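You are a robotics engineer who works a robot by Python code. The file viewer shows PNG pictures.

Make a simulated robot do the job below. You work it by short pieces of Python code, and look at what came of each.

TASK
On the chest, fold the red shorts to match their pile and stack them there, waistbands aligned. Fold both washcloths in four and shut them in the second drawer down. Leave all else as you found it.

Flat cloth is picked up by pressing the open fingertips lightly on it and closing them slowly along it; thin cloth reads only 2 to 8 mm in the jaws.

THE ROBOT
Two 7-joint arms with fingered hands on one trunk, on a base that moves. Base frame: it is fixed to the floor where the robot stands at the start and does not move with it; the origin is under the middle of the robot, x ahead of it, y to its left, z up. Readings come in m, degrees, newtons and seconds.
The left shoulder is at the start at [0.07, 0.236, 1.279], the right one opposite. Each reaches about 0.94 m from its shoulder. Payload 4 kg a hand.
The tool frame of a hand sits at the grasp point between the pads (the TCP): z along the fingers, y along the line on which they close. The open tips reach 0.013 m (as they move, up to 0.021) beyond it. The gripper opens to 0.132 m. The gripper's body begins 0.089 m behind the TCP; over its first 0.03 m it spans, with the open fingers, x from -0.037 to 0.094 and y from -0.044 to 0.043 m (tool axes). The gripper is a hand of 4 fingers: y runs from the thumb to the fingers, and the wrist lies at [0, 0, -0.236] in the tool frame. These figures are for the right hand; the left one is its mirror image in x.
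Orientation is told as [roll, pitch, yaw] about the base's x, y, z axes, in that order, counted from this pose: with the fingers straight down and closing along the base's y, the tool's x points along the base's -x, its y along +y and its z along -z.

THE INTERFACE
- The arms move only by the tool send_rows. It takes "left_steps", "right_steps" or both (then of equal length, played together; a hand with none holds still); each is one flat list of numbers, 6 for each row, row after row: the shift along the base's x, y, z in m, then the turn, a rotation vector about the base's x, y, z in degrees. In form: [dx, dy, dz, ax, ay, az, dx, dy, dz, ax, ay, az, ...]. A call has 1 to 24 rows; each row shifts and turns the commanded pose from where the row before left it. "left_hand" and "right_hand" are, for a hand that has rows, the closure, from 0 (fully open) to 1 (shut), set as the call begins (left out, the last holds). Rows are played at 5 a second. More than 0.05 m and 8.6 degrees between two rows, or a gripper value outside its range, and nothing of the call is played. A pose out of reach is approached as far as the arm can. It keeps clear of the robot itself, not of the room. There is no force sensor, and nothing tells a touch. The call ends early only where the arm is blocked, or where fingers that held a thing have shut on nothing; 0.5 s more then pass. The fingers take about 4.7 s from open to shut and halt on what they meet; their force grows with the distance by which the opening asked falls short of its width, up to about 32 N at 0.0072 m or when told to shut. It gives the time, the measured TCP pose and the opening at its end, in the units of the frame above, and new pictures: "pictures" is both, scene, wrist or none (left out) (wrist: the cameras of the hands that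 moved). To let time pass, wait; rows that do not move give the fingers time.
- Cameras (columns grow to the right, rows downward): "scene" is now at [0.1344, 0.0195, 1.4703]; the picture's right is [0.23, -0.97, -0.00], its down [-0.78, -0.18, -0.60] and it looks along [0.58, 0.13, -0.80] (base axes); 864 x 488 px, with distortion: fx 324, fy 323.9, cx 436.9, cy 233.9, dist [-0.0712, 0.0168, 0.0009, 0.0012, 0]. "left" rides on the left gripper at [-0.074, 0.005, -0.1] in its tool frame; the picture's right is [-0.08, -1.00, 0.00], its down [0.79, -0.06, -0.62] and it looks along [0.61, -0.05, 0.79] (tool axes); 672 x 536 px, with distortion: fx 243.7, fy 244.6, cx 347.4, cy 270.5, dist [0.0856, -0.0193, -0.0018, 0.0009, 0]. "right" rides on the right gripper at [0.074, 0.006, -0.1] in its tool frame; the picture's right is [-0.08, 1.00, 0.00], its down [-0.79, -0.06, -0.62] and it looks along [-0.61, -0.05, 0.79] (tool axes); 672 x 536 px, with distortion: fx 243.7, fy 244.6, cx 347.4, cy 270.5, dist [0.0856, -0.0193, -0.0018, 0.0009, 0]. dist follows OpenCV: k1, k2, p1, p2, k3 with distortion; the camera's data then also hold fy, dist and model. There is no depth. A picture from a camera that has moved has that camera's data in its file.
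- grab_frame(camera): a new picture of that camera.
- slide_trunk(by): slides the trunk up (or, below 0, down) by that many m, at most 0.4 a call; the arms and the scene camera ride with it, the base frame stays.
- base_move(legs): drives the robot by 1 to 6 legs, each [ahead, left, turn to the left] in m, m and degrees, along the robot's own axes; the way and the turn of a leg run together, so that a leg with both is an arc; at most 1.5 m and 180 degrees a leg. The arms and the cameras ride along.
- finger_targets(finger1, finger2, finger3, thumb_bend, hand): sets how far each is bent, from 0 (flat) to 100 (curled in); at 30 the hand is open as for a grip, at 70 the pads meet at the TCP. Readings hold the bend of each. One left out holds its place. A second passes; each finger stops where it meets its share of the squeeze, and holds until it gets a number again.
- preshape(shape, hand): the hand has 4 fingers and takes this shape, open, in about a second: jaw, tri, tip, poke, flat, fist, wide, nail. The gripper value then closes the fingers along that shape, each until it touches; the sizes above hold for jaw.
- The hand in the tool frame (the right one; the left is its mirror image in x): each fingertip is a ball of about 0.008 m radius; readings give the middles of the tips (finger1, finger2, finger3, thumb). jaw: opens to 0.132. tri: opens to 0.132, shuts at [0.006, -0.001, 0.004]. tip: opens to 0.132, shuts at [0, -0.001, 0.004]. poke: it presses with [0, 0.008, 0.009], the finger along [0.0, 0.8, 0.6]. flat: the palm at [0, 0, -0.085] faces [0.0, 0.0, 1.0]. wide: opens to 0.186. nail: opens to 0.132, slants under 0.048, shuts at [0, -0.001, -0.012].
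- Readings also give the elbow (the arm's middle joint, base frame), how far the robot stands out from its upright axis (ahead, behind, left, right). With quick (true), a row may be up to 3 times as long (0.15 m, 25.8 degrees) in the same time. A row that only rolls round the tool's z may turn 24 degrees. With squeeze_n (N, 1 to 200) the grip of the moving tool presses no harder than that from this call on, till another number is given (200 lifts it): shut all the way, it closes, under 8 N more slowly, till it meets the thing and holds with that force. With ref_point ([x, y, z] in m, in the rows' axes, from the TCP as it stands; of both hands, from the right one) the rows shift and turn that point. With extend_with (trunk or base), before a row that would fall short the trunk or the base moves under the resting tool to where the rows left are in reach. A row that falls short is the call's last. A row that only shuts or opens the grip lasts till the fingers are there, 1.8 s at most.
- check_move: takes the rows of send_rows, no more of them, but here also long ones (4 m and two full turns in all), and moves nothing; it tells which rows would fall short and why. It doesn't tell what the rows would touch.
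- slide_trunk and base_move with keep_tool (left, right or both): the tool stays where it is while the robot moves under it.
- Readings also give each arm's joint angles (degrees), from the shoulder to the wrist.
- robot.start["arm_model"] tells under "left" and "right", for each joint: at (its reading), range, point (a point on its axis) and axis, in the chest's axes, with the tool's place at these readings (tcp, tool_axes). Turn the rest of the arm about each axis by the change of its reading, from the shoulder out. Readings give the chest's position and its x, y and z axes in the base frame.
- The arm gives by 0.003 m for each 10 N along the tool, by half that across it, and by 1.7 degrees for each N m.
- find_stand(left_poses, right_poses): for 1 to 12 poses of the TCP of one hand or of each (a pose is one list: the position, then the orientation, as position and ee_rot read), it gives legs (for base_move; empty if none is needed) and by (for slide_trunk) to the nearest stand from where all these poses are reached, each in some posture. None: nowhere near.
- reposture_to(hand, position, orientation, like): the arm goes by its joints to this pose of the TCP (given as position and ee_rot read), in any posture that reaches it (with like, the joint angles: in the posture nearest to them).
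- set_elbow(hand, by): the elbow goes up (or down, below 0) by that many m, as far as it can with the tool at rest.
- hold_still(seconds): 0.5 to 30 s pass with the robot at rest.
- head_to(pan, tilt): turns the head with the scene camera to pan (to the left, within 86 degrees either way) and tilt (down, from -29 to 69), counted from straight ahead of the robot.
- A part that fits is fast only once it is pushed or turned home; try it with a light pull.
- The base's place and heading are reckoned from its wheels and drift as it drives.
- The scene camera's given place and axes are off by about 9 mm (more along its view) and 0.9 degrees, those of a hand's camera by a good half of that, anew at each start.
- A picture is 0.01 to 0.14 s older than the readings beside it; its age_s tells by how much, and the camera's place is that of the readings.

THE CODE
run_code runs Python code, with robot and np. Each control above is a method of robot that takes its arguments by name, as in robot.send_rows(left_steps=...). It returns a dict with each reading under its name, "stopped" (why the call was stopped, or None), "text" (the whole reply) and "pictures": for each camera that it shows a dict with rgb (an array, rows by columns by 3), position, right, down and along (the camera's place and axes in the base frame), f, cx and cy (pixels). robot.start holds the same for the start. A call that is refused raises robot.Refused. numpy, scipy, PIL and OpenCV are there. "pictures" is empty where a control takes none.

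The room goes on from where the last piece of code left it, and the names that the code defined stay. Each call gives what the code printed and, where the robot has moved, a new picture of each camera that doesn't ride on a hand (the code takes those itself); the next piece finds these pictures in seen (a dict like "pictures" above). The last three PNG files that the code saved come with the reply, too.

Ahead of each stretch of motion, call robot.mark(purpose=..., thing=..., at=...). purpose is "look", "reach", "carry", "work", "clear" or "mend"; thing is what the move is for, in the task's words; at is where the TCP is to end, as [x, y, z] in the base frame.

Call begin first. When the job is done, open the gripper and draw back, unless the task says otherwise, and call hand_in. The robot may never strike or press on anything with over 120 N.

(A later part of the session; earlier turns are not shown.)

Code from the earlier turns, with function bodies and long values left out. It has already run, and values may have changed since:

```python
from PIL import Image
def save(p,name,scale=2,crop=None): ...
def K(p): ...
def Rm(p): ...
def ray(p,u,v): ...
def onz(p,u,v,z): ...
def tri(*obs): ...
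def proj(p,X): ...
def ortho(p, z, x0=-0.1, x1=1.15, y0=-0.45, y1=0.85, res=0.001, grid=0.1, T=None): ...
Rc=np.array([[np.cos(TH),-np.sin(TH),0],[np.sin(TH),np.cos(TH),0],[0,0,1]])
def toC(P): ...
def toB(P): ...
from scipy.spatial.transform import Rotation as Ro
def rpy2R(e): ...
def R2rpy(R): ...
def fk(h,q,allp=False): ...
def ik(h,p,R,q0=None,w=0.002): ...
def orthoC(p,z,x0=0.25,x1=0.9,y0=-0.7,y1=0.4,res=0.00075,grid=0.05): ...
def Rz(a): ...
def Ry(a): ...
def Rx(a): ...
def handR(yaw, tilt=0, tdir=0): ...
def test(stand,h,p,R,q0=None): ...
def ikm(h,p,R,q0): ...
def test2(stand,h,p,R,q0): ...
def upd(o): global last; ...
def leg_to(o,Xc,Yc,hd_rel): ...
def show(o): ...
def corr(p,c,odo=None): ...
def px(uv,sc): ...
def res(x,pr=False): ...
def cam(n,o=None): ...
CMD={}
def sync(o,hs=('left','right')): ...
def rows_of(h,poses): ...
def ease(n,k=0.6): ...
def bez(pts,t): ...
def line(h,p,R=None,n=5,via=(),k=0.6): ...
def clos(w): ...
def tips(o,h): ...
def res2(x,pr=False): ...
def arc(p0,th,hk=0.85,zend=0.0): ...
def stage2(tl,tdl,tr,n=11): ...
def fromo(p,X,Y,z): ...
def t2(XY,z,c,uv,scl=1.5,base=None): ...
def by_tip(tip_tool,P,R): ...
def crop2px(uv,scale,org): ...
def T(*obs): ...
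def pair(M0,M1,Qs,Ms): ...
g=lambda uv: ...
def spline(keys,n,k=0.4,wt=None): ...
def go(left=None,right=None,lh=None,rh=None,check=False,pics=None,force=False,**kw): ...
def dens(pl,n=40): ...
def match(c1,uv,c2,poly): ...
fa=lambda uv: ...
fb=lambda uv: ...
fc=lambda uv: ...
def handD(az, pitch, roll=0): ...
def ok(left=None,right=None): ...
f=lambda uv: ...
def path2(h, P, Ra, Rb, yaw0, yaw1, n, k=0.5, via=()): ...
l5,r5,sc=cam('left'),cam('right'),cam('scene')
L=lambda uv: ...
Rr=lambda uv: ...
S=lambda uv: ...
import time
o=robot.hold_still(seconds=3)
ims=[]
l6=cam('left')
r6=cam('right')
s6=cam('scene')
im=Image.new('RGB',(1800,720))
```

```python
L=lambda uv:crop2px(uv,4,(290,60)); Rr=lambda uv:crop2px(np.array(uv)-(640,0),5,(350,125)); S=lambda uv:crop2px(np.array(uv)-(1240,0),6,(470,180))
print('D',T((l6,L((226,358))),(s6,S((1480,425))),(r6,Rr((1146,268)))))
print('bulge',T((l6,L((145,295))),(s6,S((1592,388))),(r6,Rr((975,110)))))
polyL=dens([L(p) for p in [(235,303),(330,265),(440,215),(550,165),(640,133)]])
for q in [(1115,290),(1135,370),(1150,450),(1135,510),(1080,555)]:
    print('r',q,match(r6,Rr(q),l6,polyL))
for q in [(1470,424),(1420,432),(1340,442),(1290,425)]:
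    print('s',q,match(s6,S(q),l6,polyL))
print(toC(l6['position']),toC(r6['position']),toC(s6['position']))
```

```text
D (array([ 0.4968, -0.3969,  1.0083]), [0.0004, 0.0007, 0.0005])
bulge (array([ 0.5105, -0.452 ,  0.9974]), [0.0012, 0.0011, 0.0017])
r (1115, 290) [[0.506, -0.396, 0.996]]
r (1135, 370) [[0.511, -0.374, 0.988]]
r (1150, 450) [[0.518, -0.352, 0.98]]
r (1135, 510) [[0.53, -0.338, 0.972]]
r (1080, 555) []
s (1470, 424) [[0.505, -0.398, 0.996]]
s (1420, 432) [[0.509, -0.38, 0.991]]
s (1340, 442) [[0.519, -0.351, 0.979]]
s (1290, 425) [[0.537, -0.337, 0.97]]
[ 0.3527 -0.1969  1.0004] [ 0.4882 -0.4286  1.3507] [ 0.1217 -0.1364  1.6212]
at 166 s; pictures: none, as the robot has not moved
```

```python
nv=np.array([np.cos(np.radians(35)),np.sin(np.radians(35)),0]); uv_=np.array([nv[1],-nv[0],0])
Pfin=0.167*nv+0.640*uv_+np.array([0,0,1.026]); Ppre=0.167*nv+0.592*uv_+np.array([0,0,1.030])
robot.mark(purpose='reach',thing='white washcloth, second corner',at=toB(Pfin).tolist())
o=go(left=line('left',Ppre,handD(-55,10),n=7),lh=clos(0.03))
show(o); print(tips(o,'left'))
def trio(lc=(250,80,470,300),rc=(350,125,500,255),scb=(460,190,570,290),ls=3,rs=4,ss=5):
    global l6,r6,s6
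    l6=cam('left'); r6=cam('right'); s6=cam('scene')
    ims=[Image.fromarray(p['rgb']).crop(c).resize(((c[2]-c[0])*s,(c[3]-c[1])*s),Image.LANCZOS) for p,c,s in ((l6,lc,ls),(r6,rc,rs),(s6,scb,ss))]
    im=Image.new('RGB',(sum(i.width for i in ims),max(i.height for i in ims))); x=0; offs=[]
    for i in ims: im.paste(i,(x,0)); offs.append(x); x+=i.width
    im.save('tri.png')
    global L,Rr,S
    L=lambda uv:crop2px(np.array(uv)-(offs[0],0),ls,lc[:2]); Rr=lambda uv:crop2px(np.array(uv)-(offs[1],0),rs,rc[:2]); S=lambda uv:crop2px(np.array(uv)-(offs[2],0),ss,scb[:2])
trio()
```

```text
left at [ 0.4765 -0.3889  1.0313] err mm [0.1 0.2 1.3] deg [ 0.1 -0.1 -0. ] w 0.0302 bend [2.0, 61.0, 1.0, 61.0] t 168.3
left C [ 0.4765 -0.3889  1.0313] rpyC [ -0.9  80.  124.1] w 0.0302 bend [2.0, 61.0, 1.0, 61.0] q [49.3, 20.1, -110.6, 96.7, 49.1, -32.0, -43.6]
right C [ 0.5456 -0.4168  1.2512] rpyC [-18.8  13.   52.8] w 0.0 bend [26.0, 68.0, 25.0, 74.0] q [130.9, 3.0, -132.8, 86.6, -69.7, 25.3, -0.6]
t 168.3 base C [-0.0095 -0.0964] -18.4 chest z 1.4178
[[ 0.3853 -0.4359  1.0101]
 [ 0.4604 -0.4063  1.0301]
 [ 0.3866 -0.4407  1.0565]
 [ 0.4974 -0.3786  1.0314]]
at 168 s; pictures: scene, tri.png
```

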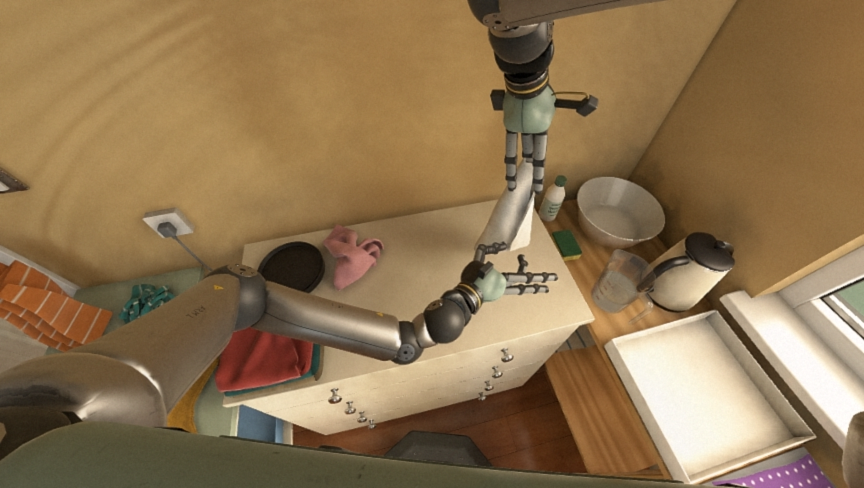

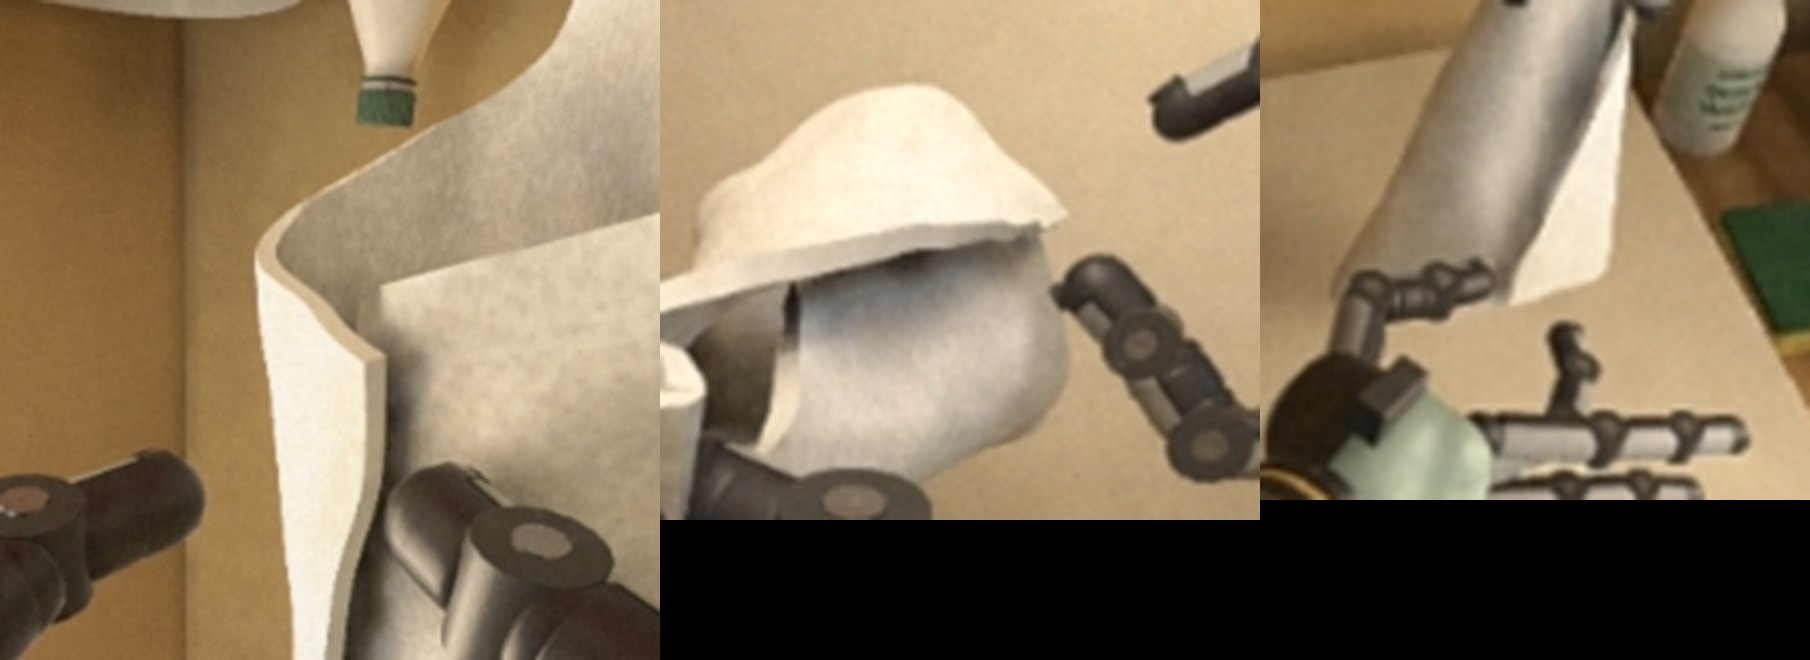

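```python
o=go(left=line('left',np.array([0.499,-0.430,1.026]),n=6,via=[np.array([0.497,-0.400,1.028])]))
print(tips(o,'left'))
trio()
```

```text
left at [ 0.4995 -0.4301  1.0269] err mm [ 0.5 -0.1  0.9] deg [ 0.2 -0.1 -0.1] w 0.0302 bend [2.0, 61.0, 1.0, 61.0] t 169.8
[[ 0.4083 -0.477   1.0057]
 [ 0.4835 -0.4475  1.0257]
 [ 0.4096 -0.4818  1.0521]
 [ 0.5205 -0.4199  1.027 ]]
at 170 s; pictures: scene, tri.png
```

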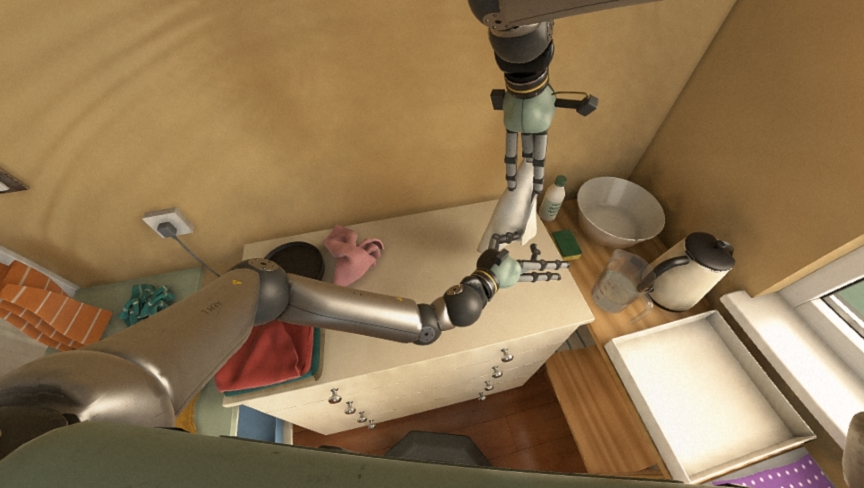

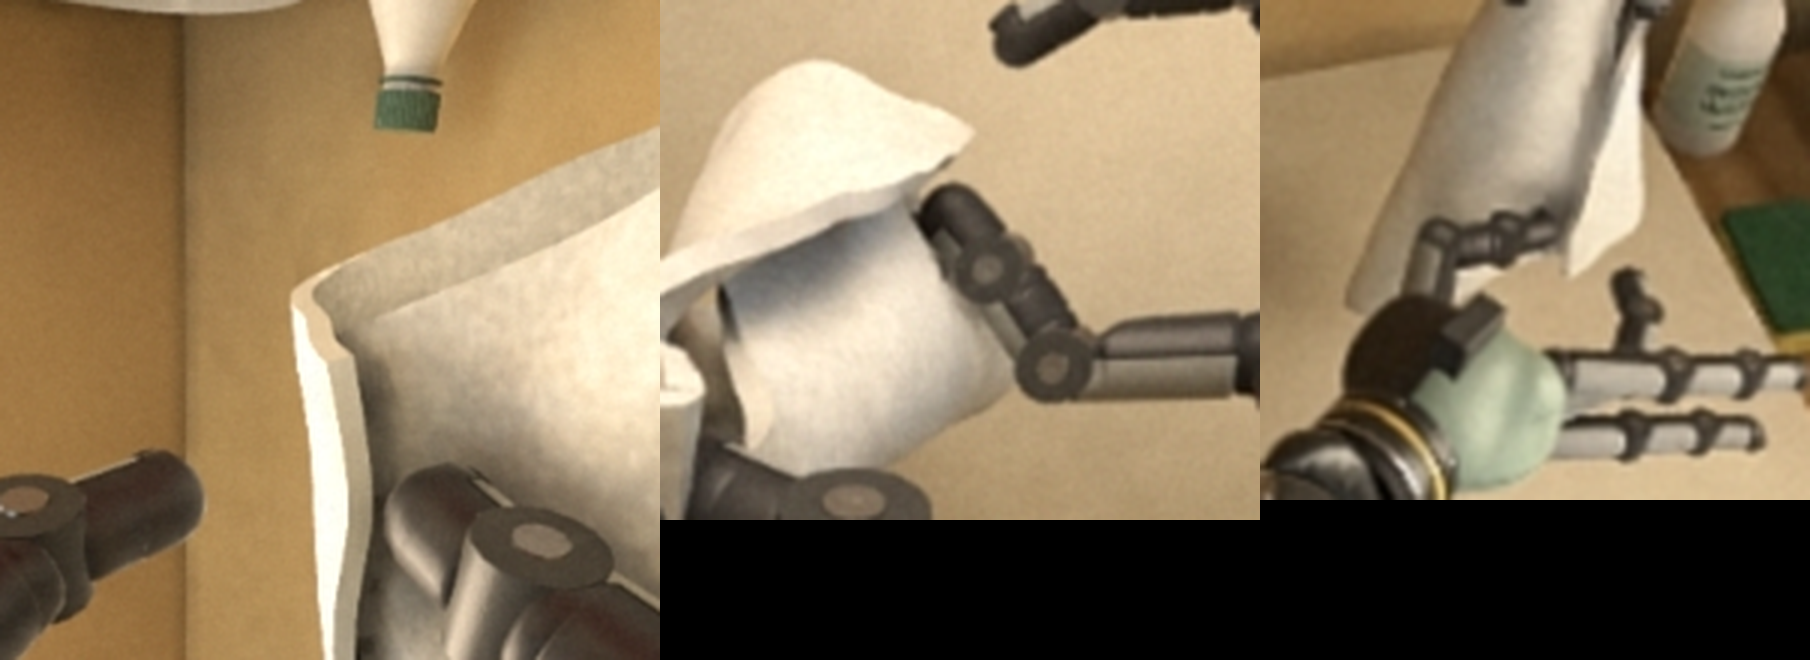

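```python
D_,e=T((l6,L((340,355))),(r6,Rr((974,130))),(s6,S((1571,278))));print(D_,e)
Bg,e=T((l6,L((295,300))),(r6,Rr((820,60))),(s6,S((1642,222))));print(Bg,e)
tp=tips(o,'left')
for nm,p in (('D',D_),('bulge',Bg),('finger',tp[1]),('thumb',tp[3])): print(nm,round(p@nv,4),round(p@uv_,4),p[2].round(4))
time.sleep(1.0)
trio()
```

```text
[ 0.5072 -0.4333  1.0018] [0.0006, 0.0007, 0.0002]
[ 0.5325 -0.4798  1.001 ] [0.0002, 0.0012, 0.0012]
D 0.1669 0.6459 1.0018
bulge 0.161 0.6985 1.001
finger 0.1394 0.6439 1.0257
thumb 0.1856 0.6425 1.027
at 171 s; pictures: tri.png
```

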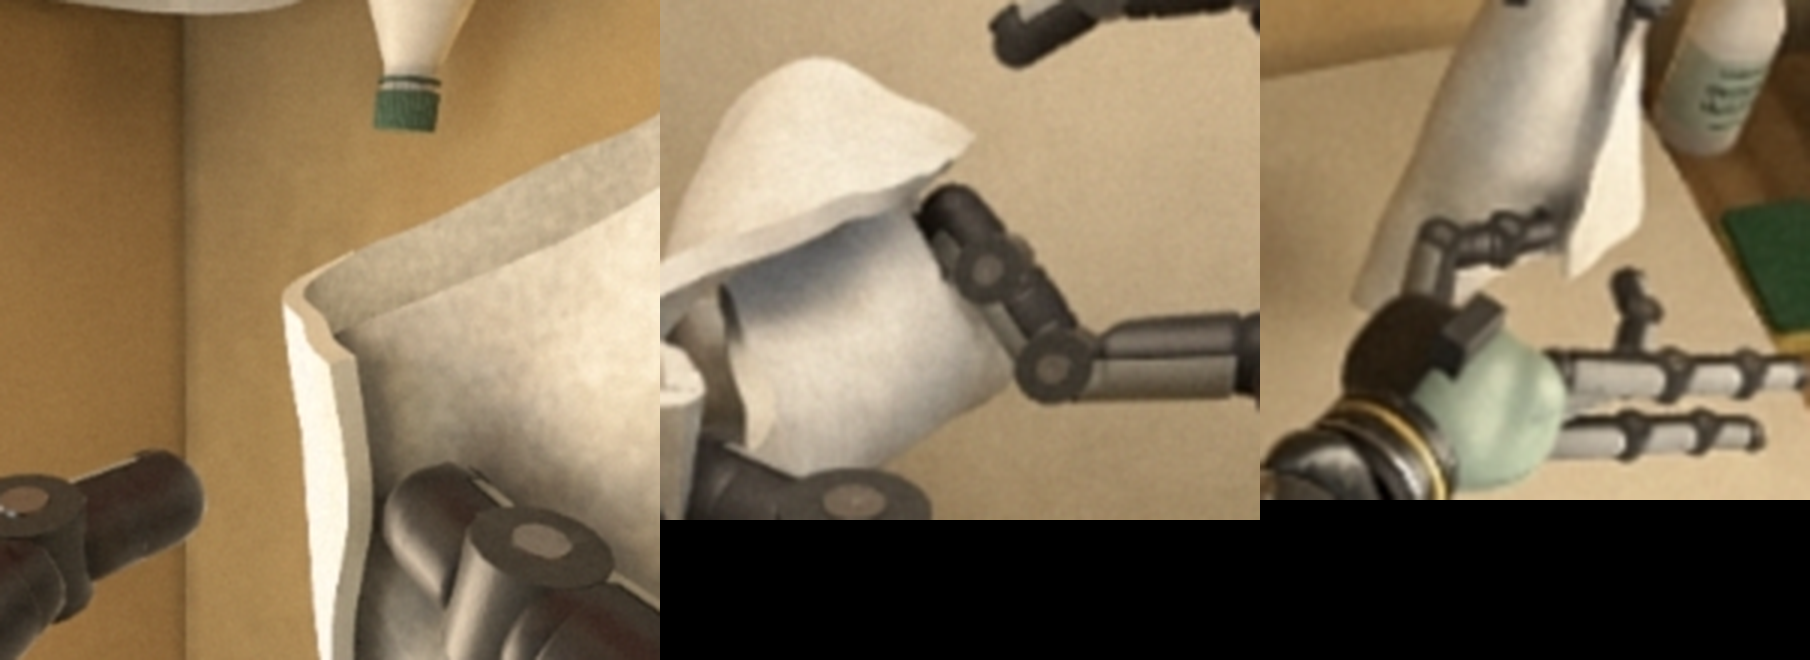

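```python
o=go(left=line('left',np.array([0.487,-0.452,1.021]),handD(-48,10),n=5,via=[np.array([0.489,-0.438,1.023])]))
print(tips(o,'left'))
trio()
```

```text
left at [ 0.4869 -0.4517  1.0212] err mm [-0.1  0.3  0.2] deg [ 0.2  0.2 -0.1] w 0.0302 bend [2.0, 61.0, 1.0, 61.0] t 172.4
[[ 0.4019 -0.5093  1.0003]
 [ 0.4731 -0.4709  1.0201]
 [ 0.404  -0.5139  1.0467]
 [ 0.5064 -0.4389  1.0213]]
at 173 s; pictures: scene, tri.png
```

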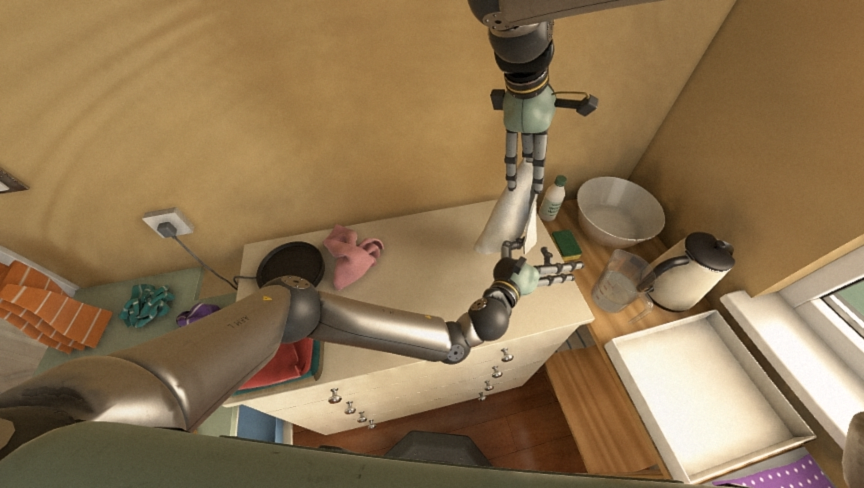

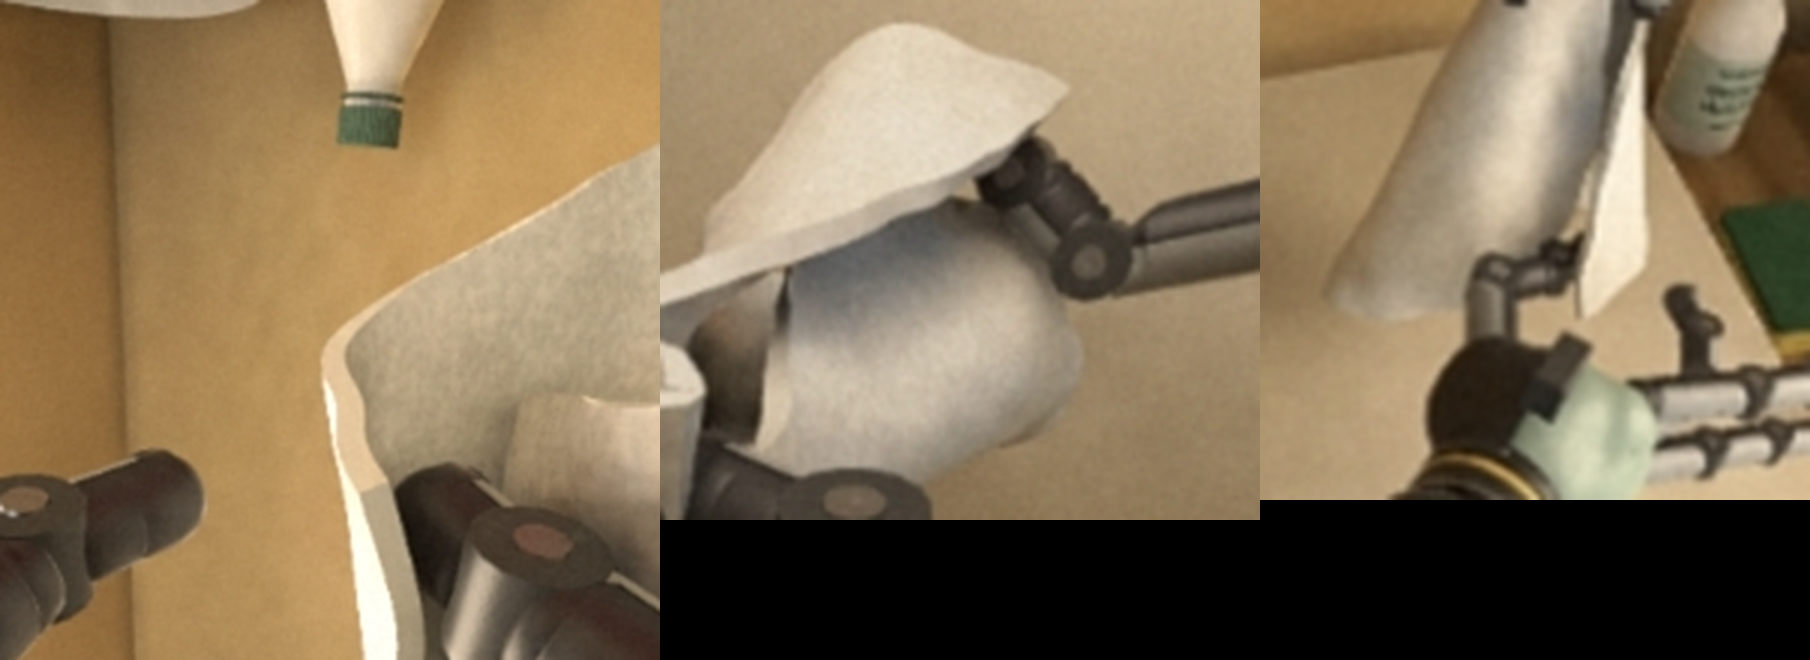

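```python
D_,e=T((l6,L((375,490))),(r6,Rr((1069,88))),(s6,S((1582,318))));print(D_,e)
Rl=CMD['left'][1]; print('D in tool',(Rl.T@(D_-toC(o['left_position']))).round(4))
```

```text
[ 0.4806 -0.4279  1.0076] [0.0018, 0.0008, 0.0011]
D in tool [-0.0172 -0.0113 -0.0192]
at 173 s; pictures: none, as the robot has not moved
```

```python
p=CMD['left'][0]; n2=np.array([np.cos(np.radians(42)),np.sin(np.radians(42)),0])
o=go(left=line('left',p+0.008*n2,n=7,k=0.2),lh=1.0)
show(o); trio()
```

```text
left at [ 0.4931 -0.4464  1.0219] err mm [0.2 0.2 0.9] deg [0.2 0.2 0. ] w 0.0 bend [4.0, 69.0, 2.0, 70.0] t 176.8
left C [ 0.4931 -0.4464  1.0219] rpyC [ -0.   79.7 132. ] w 0.0 bend [4.0, 69.0, 2.0, 70.0] q [46.7, 8.0, -106.9, 82.9, 50.1, -37.5, -42.7]
right C [ 0.5456 -0.4173  1.251 ] rpyC [-18.8  12.9  52.8] w 0.0 bend [26.0, 68.0, 25.0, 74.0] q [131.0, 3.0, -132.8, 86.5, -69.7, 25.3, -0.6]
t 176.8 base C [-0.0095 -0.0964] -18.4 chest z 1.4176
at 177 s; pictures: scene, tri.png
```

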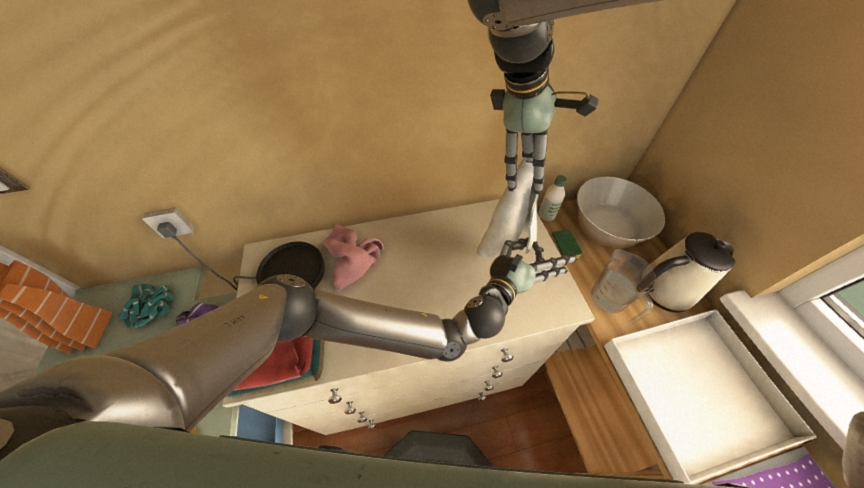

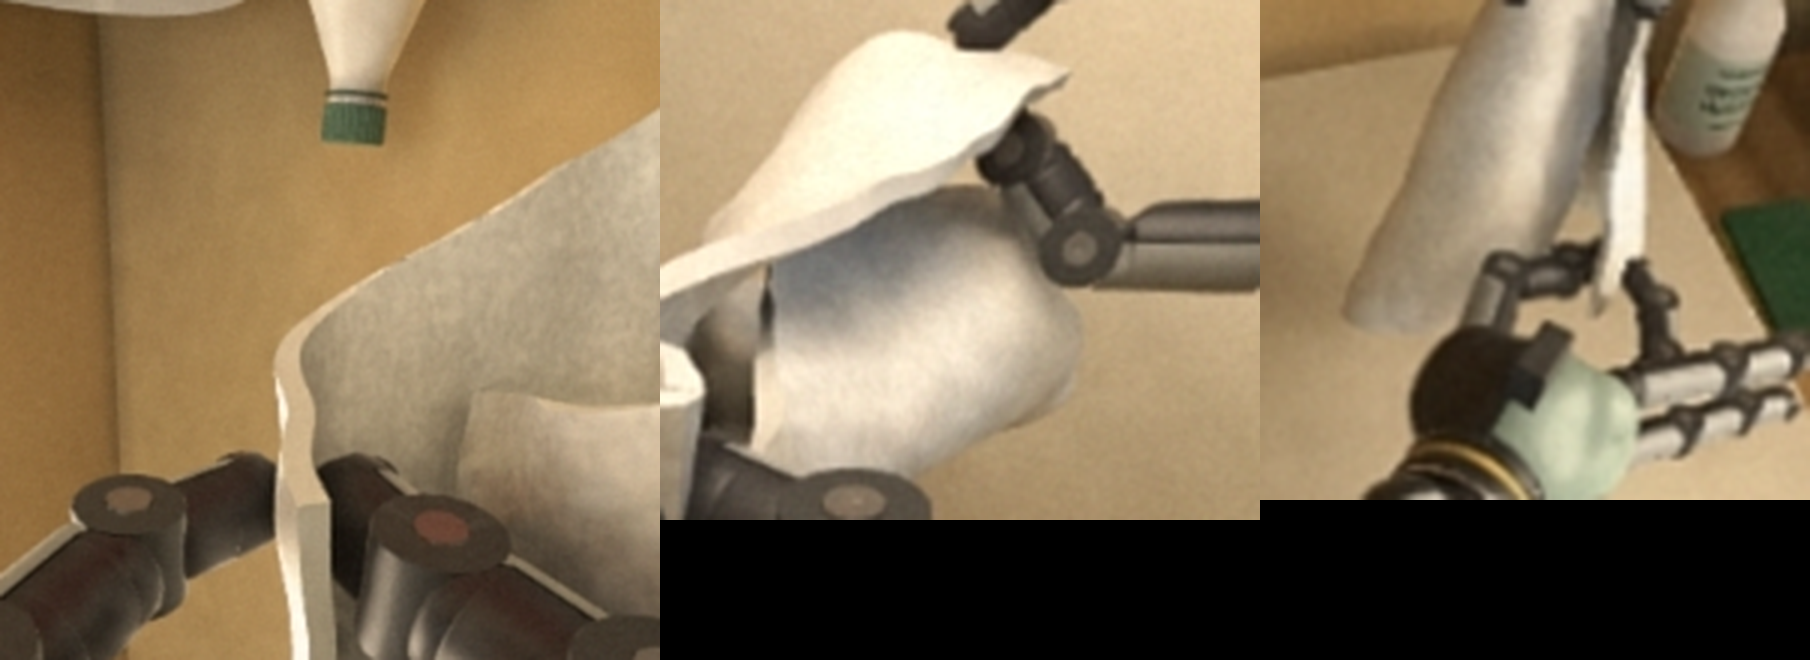

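```python
def spread(PR,PL,RR_,yaw0,yaw1,RL_,n,viaR=(),dvia=None,k=0.5,dist=None):
    Rt=path2('right',PR,CMD['right'][1],RR_,yaw0,yaw1,n,k=k,via=viaR)
    d0=CMD['left'][0]-CMD['right'][0]; d1=np.array(PL)-PR; l0,l1=np.linalg.norm(d0),np.linalg.norm(d1)
    w=Ro.from_matrix(RL_@CMD['left'][1].T).as_rotvec(); Lf=[]
    for (p,_),t in zip(Rt,ease(n,k)):
        d=bez([d0/l0,dvia,d1/l1],t); d=d/np.linalg.norm(d)*(l0+(l1-l0)*t-0.008*np.sin(np.pi*t))
        Lf.append((p+d,Ro.from_rotvec(w*t).as_matrix()@CMD['left'][1]))
    return Lf,Rt
def leanR(yaw,fwd,side):
    # fingertips lean by 'side' toward +Y', then the whole is pitched by 'fwd' toward +X'
    return Ry(-fwd)@handR(yaw,abs(side),90 if side>0 else -90)
yR,yL=-0.545,-0.315
PR=np.array([0.41,yR,1.17]); PL=np.array([0.41,yL,1.165])
Lf,Rt=spread(PR,PL,leanR(-90,10,25),55,-90,leanR(90,10,0),22,viaR=[np.array([0.51,-0.47,1.27]),np.array([0.45,-0.53,1.25])],dvia=np.array([-0.55,0.55,-0.75]))
print(ok(Lf,Rt))
keys=[(0.41,1.10,10),(0.51,0.99,0),(0.44,0.94,25),(0.375,0.89,35)]
L2=Lf[1::2]+[(np.array([x,yL,z]),leanR(90,f,0)) for x,z,f in keys]; R2=Rt[1::2]+[(np.array([x,yR,z]),leanR(-90,f,25)) for x,z,f in keys]
print(robot.check_move(left_steps=rows_of('left',L2),right_steps=rows_of('right',R2))['text'])
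for a,b in list(zip(Lf,Rt))[::3]: print(a[0].round(3),(a[1][:,2]).round(2),b[0].round(3),(b[1][:,2]).round(2),np.linalg.norm(a[0]-b[0]).round(3))
```

```text
every row is in reach
left hand would fall short: row 15 (row 15: the arm would meet the robot's body; short by 0.01 m and 1.0 degrees; another posture of the arm reaches the last pose; with extend_with the robot looks for a place from which the rows are in reach)
left fingertips at the last pose, as now bent (base frame): [[0.42, -0.007, 0.841], [0.487, 0.023, 0.882], [0.448, -0.044, 0.841], [0.496, 0.032, 0.893]]
right fingertips at the last pose, as now bent (base frame): [[0.674, -0.085, 0.943], [0.652, -0.131, 0.891], [0.711, -0.108, 0.928], [0.644, -0.143, 0.889]]
[ 0.486 -0.443  1.023] [ 0.65 -0.73 -0.21] [ 0.542 -0.424  1.251] [ 0.15 -0.38 -0.91] 0.236
[ 0.459 -0.426  1.035] [ 0.6  -0.73 -0.33] [ 0.53  -0.44   1.256] [ 0.15 -0.29 -0.94] 0.232
[ 0.427 -0.403  1.053] [ 0.53 -0.68 -0.5 ] [ 0.512 -0.462  1.257] [ 0.15 -0.18 -0.97] 0.229
[ 0.4   -0.376  1.076] [ 0.44 -0.59 -0.68] [ 0.488 -0.487  1.251] [ 0.16 -0.04 -0.99] 0.226
[ 0.385 -0.347  1.103] [ 0.35 -0.44 -0.83] [ 0.462 -0.511  1.237] [ 0.16  0.11 -0.98] 0.225
[ 0.387 -0.325  1.132] [ 0.27 -0.27 -0.93] [ 0.439 -0.529  1.215] [ 0.16  0.25 -0.96] 0.226
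[ 0.399 -0.316  1.154] [ 0.21 -0.11 -0.97] [ 0.421 -0.54   1.19 ] [ 0.16  0.35 -0.92] 0.228
[ 0.41  -0.315  1.165] [ 0.17  0.   -0.98] [ 0.41  -0.545  1.17 ] [ 0.16  0.42 -0.89] 0.23
at 177 s; pictures: scene
```

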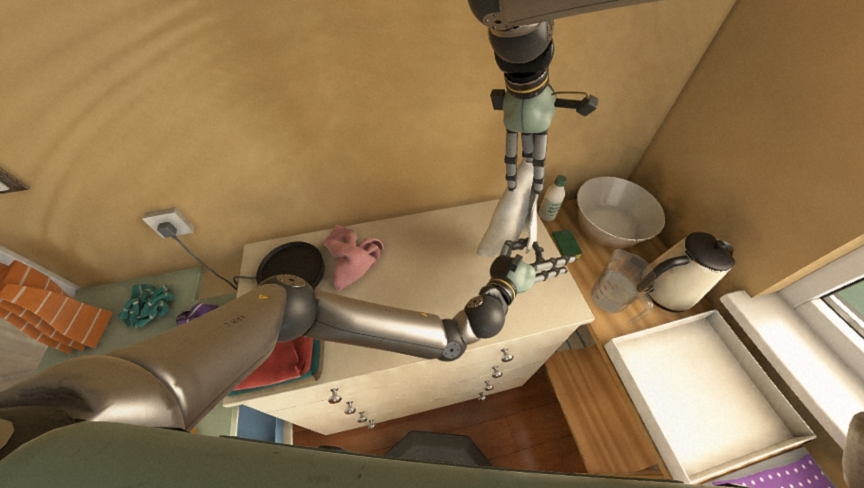

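```python
PR=np.array([0.495,yR,1.17]); PL=np.array([0.495,yL,1.165])
Lf,Rt=spread(PR,PL,leanR(-90,10,25),55,-90,leanR(90,10,0),22,viaR=[np.array([0.54,-0.47,1.27]),np.array([0.51,-0.53,1.25])],dvia=np.array([-0.55,0.55,-0.75]))
print(ok(Lf,Rt))
robot.mark(purpose='work',thing='white washcloth: spread it by two corners',at=toB(PL).tolist())
o=go(left=Lf,right=Rt); show(o)
l6=cam('left'); r6=cam('right'); s6=cam('scene')
save(l6,'l6.png',1.5); save(r6,'r6.png',1.5); save(s6,'s6.png',1.5)
```

```text
every row is in reach
Traceback (most recent call last):
  File "code85", line 5, in <module>
    o=go(left=Lf,right=Rt); show(o)
  File "code53", line 11, in go
    return _go(left,right,lh,rh,False,pics,**kw)
  File "code11", line 28, in go
    o=upd(robot.send_rows(**a,**kw))
          ~~~~~~~~~~~~~~~^^^^^^^^^^
Refused: row 9 steps farther than a row can; nothing moved
at 177 s; pictures: scene
```

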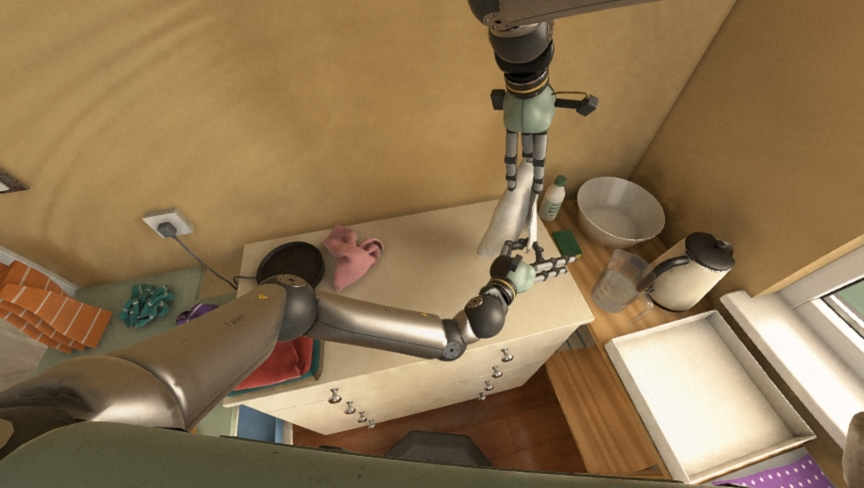

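```python
print(CMD['left'][0],CMD['right'][0])
Lf,Rt=spread(PR,PL,leanR(-90,10,25),55,-90,leanR(90,10,0),24,viaR=[np.array([0.54,-0.47,1.27]),np.array([0.51,-0.53,1.25])],dvia=np.array([-0.55,0.55,-0.75]),k=0.45)
o=go(left=Lf,right=Rt); show(o)
l6=cam('left'); r6=cam('right'); s6=cam('scene')
save(l6,'l6.png',1.5); save(r6,'r6.png',1.5); save(s6,'s6.png',1.5)
```

```text
[ 0.4929 -0.4466  1.021 ] [ 0.545 -0.42   1.25 ]
left at [ 0.4941 -0.3151  1.1658] err mm [-0.9 -0.1  0.8] deg [0.1 0.1 0.2] w 0.0 bend [18.0, 70.0, 27.0, 70.0] t 184.5
right at [ 0.4954 -0.5435  1.1702] err mm [0.4 1.5 0.2] deg [-0.7 -1.8 -0.8] w 0.0 bend [26.0, 68.0, 25.0, 74.0] t 184.5
left C [ 0.4941 -0.3151  1.1658] rpyC [-9.9 -0.1 90.2] w 0.0 bend [18.0, 70.0, 27.0, 70.0] q [110.4, -1.1, -106.5, 85.6, -77.3, 11.9, 14.2]
right C [ 0.4954 -0.5435  1.1702] rpyC [ 12.9  23.8 -85.4] w 0.0 bend [26.0, 68.0, 25.0, 74.0] q [106.9, 49.9, -110.6, 82.0, -65.0, 31.9, 107.9]
t 184.5 base C [-0.0095 -0.0964] -18.4 chest z 1.418
at 185 s; pictures: scene, l6.png, r6.png, s6.png
```

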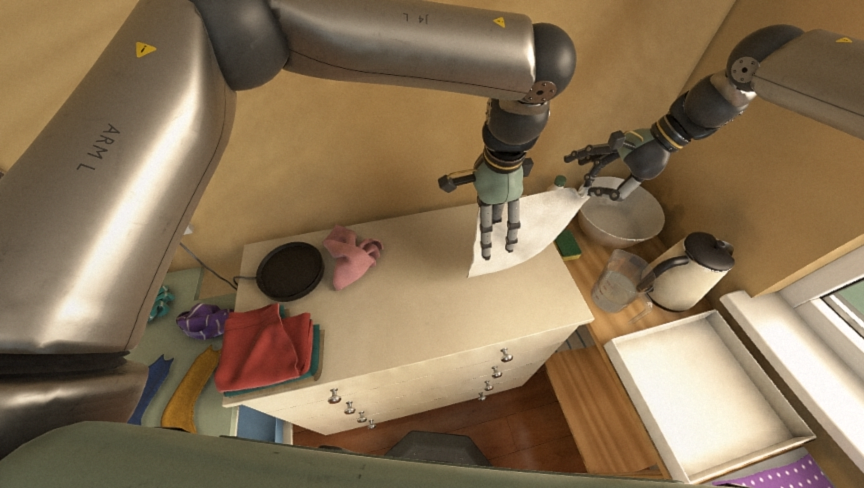

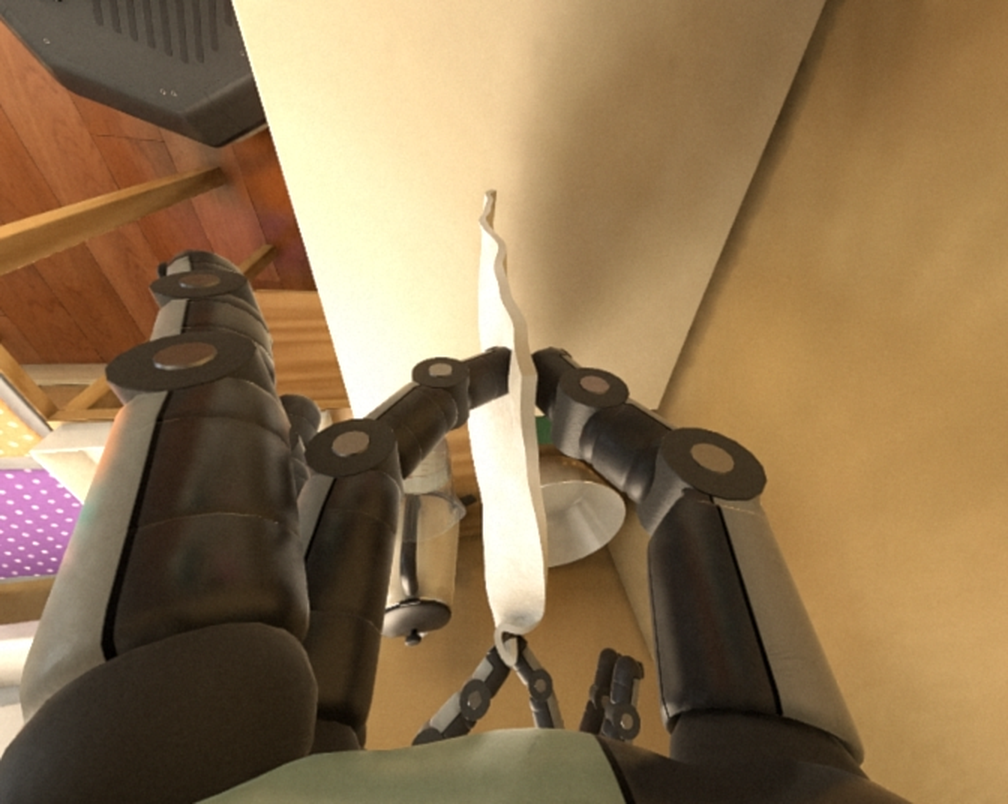

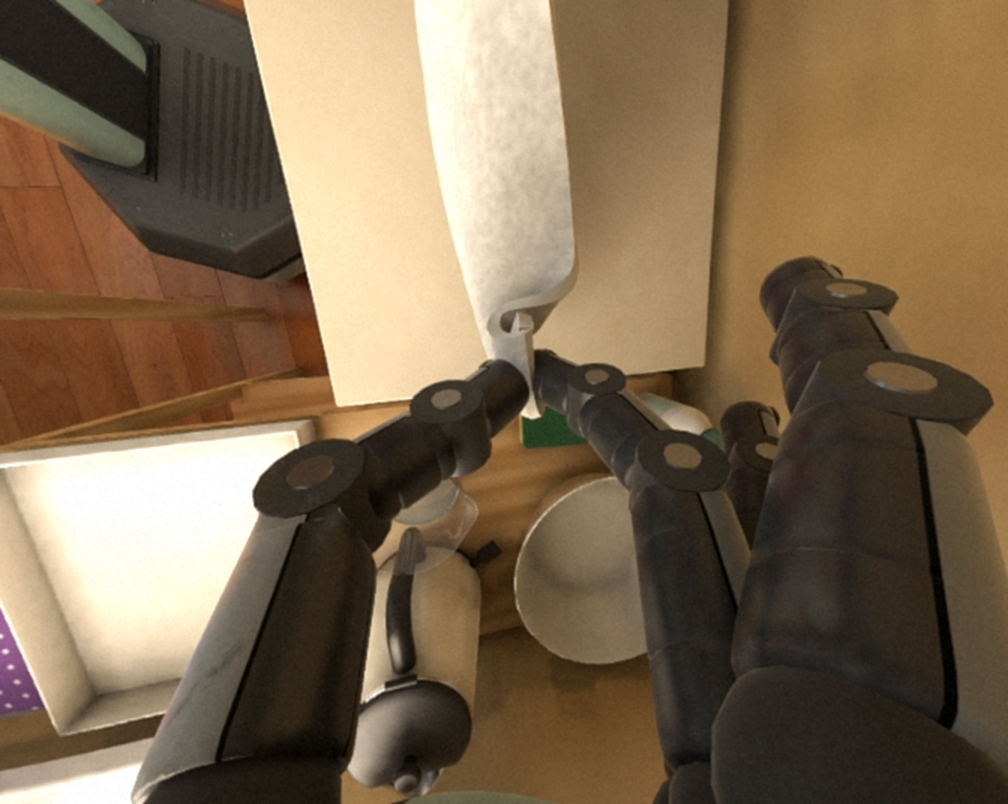

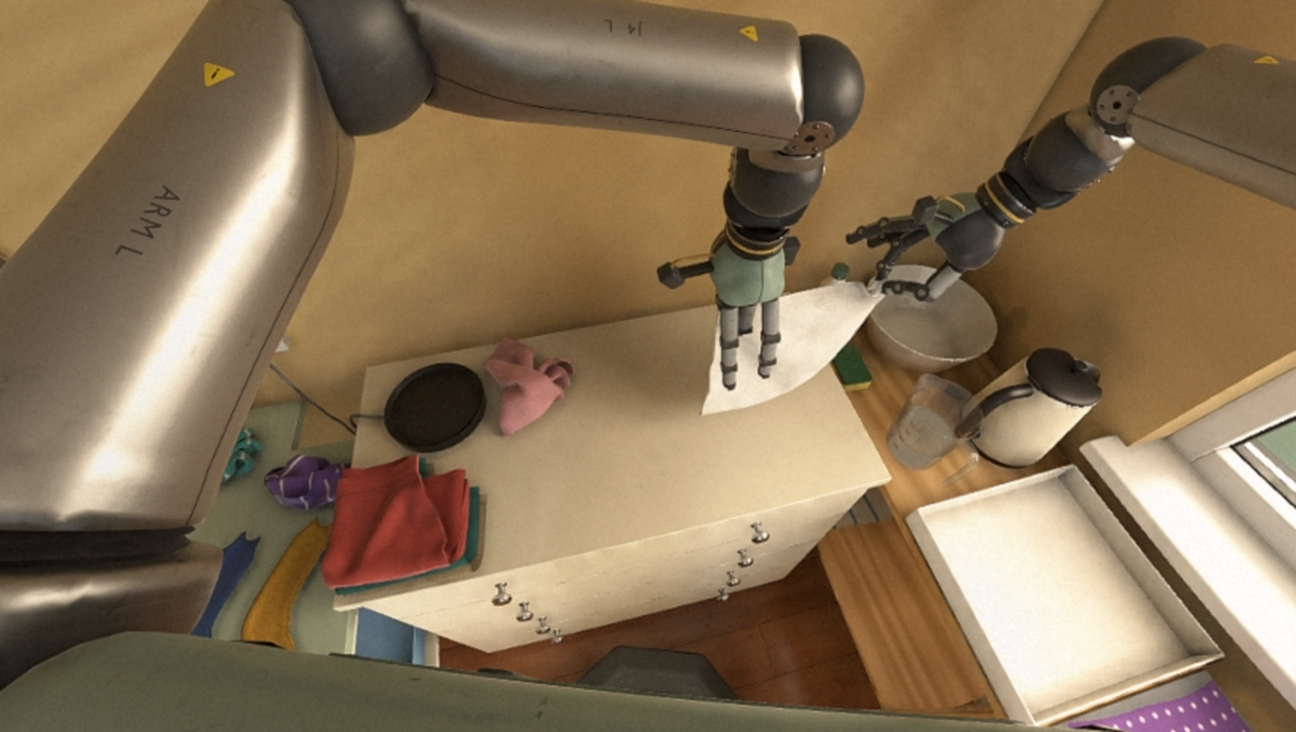

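```python
time.sleep(1.5)
l6=cam('left'); r6=cam('right'); s6=cam('scene')
save(s6,'s6.png',7,(455,170,615,290)); save(l6,'l6.png',3,(250,100,420,470)); save(r6,'r6.png',4,(250,100,430,320))
def onX(c,uv,X):
    o_,d=ray(c,*uv);o_=toC(o_);d=Rc.T@d;return (o_+d*(X-o_[0])/d[0]).round(3)
print(toC(o['right_elbow']) if 'right_elbow' in o else [k for k in o])
```

```text
[ 0.1373 -0.6519  1.4787]
at 186 s; pictures: s6.png, l6.png, r6.png
```

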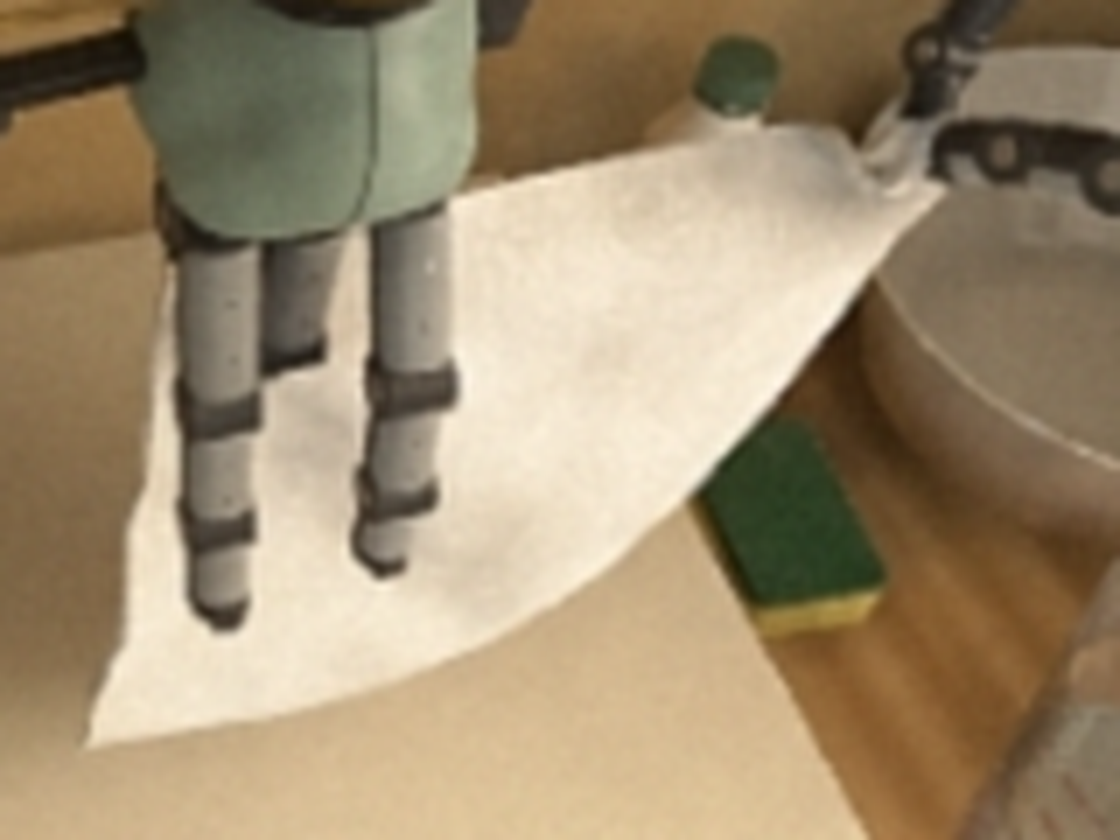

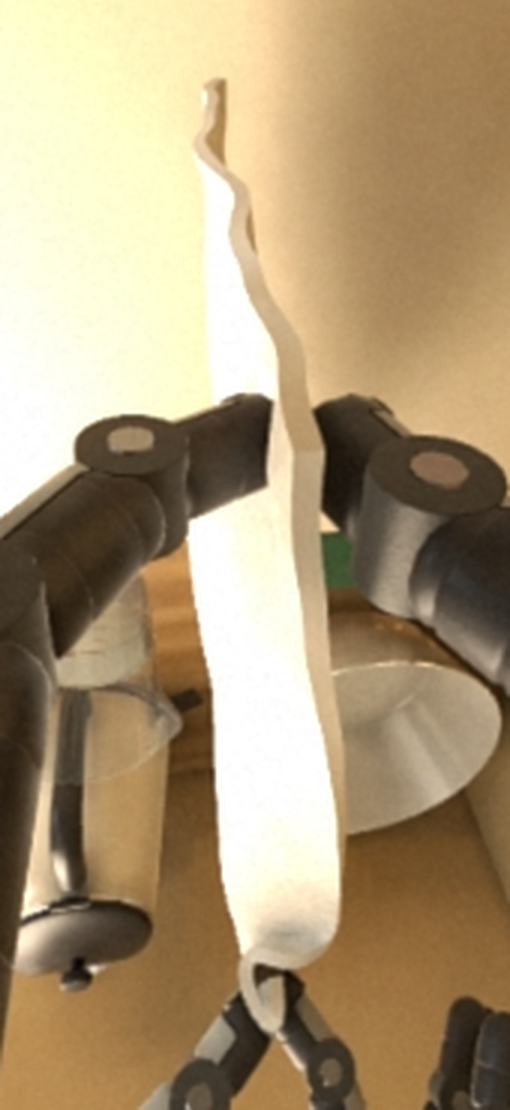

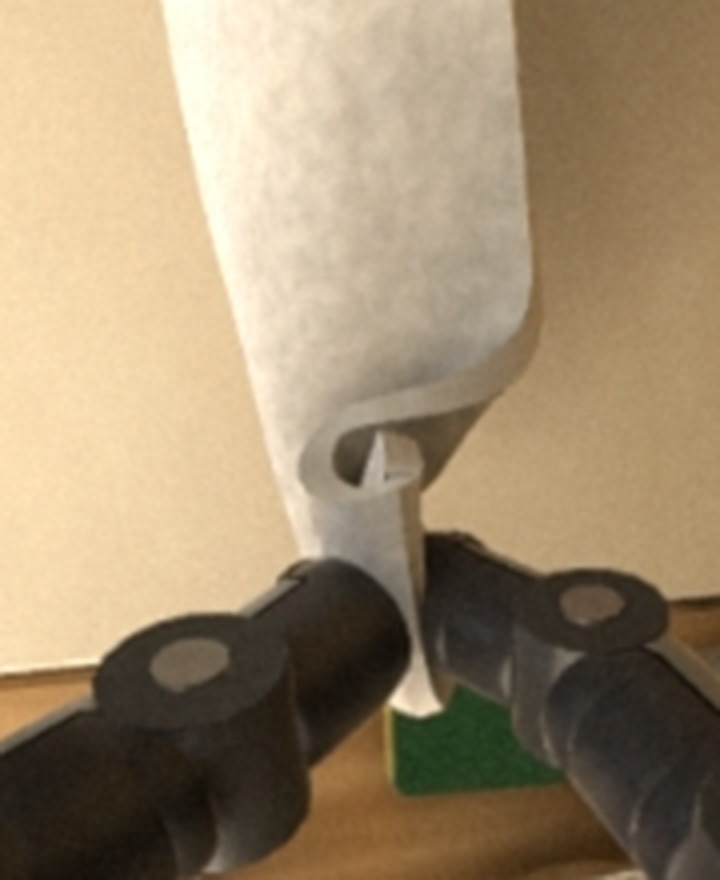

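```python
S=lambda uv:crop2px(uv,7,(455,170)); L=lambda uv:crop2px(uv,3,(250,100)); Rr=lambda uv:crop2px(uv,4,(250,100))
print('C',T((s6,S((85,748))),(l6,L((215,80)))))
for q in [(165,290),(130,530),(85,748),(260,722),(400,678),(500,635),(600,575),(700,490),(800,360),(890,240),(945,185),(830,130),(650,150),(470,195)]:
    print(q,onX(s6,S(q),0.495))
polyR=dens([px(p,1.5) for p in [(415,0),(425,80),(440,190),(460,265),(480,330),(488,358)]])
for q in [(400,678),(500,635),(600,575),(700,490),(800,360)]: print(q,match(s6,S(q),r6,polyR))
for nm,c in (('l',l6),('r',r6),('s',s6)):
    print(nm,[np.round(proj(c,toB(np.array(p))),0) for p in [(0.495,-0.56,0.91),(0.53,-0.52,0.92),(0.55,-0.47,0.93),(0.53,-0.40,0.93)]])
```

```text
C (array([ 0.5022, -0.3006,  0.9169]), [0.004, 0.004])
(165, 290) [ 0.495 -0.306  1.169]
(130, 530) [ 0.495 -0.306  1.059]
(85, 748) [ 0.495 -0.302  0.929]
(260, 722) [ 0.495 -0.367  0.922]
(400, 678) [ 0.495 -0.419  0.933]
(500, 635) [ 0.495 -0.453  0.949]
(600, 575) [ 0.495 -0.484  0.976]
(700, 490) [ 0.495 -0.509  1.018]
(800, 360) [ 0.495 -0.523  1.082]
(890, 240) [ 0.495 -0.535  1.135]
(945, 185) [ 0.495 -0.544  1.156]
(830, 130) [ 0.495 -0.495  1.188]
(650, 150) [ 0.495 -0.44   1.192]
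(470, 195) [ 0.495 -0.389  1.187]
(400, 678) [[0.484, -0.41, 0.953]]
(500, 635) [[0.487, -0.446, 0.964]]
(600, 575) [[0.49, -0.48, 0.984]]
(700, 490) [[0.494, -0.508, 1.02]]
(800, 360) [[0.493, -0.521, 1.085]]
l [array([[315., 286.]]), array([[335., 272.]]), array([[349., 251.]]), array([[340., 212.]])]
r [array([[315., 240.]]), array([[337., 210.]]), array([[349., 171.]]), array([[329., 111.]])]
s [array([[560., 260.]]), array([[542., 251.]]), array([[522., 246.]]), array([[500., 257.]])]
at 186 s; pictures: none, as the robot has not moved
```

```python
am=robot.start['arm_model']['right']; print([j['range'] for j in am['joints']] if 'joints' in am else am)
for yaw in (-110,-130,-150):
    for side in (25,40):
        Rt=path2('right',np.array([0.495,-0.549,1.17]),CMD['right'][1],leanR(yaw,0,side),-90,yaw,8)
        print(yaw,side,ok(right=Rt),test2((-0.0095,-0.0964,-18.4,0.14),'right',Rt[-1][0],Rt[-1][1],o['right_joints']) if 'right_joints' in o else '')
print([k for k in o])
```

```text
{'at': [123.08, 26.69, -120.4, 101.17, -69.98, 25.44, 70.89], 'range': [[-66.0, 170.0], [-23.0, 147.0], [-147.0, 147.0], [2.0, 144.0], [-84.0, 84.0], [-115.0, 115.0], [-172.0, 172.0]], 'point': [[0.0657, -0.1632, 0.0004], [0.0657, -0.2364, 0.0003], [0.1435, -0.2833, 0.0514], [0.344, -0.3684, 0.1639], [0.4955, -0.1413, 0.0934], [0.5283, -0.1519, 0.0229], [0.529, -0.1518, -0.0321]], 'axis': [[0.0, -1.0, -0.0007], [0.5487, 0.0006, -0.836], [0.7469, -0.4495, 0.4899], [-0.2832, 0.4515, 0.8461], [0.8494, -0.2917, 0.4399], [0.3216, 0.9469, 0.0069], [0.0131, 0.0028, -0.9999]], 'slides': [False, False, False, False, False, False, False], 'tcp': [0.5314, -0.1513, -0.2134], 'tool_axes': [[-0.9999, -0.006, -0.0131], [-0.006, 1.0, 0.0027], [0.0131, 0.0028, -0.9999]]}
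-110 25 every row is in reach 
-110 40 every row is in reach 
-130 25 every row is in reach 
-130 40 every row is in reach 
-150 25 every row is in reach 
-150 40 every row is in reach 
['stopped', 'text', 't', 'left_position', 'left_ee_rot', 'left_gripper_width', 'left_shape', 'left_bend', 'left_fingertips', 'left_joint angles', 'left_elbow', 'right_position', 'right_ee_rot', 'right_gripper_width', 'right_shape', 'right_bend', 'right_fingertips', 'right_joint angles', 'right_elbow', "left joints allow a turn about the tool's z of", "right joints allow a turn about the tool's z of", 'trunk travel left (down, up)', 'robot x, y, heading', 'stands out', 'chest position', 'chest axes', 'head pan, tilt', 'pictures']
at 186 s; pictures: scene
```

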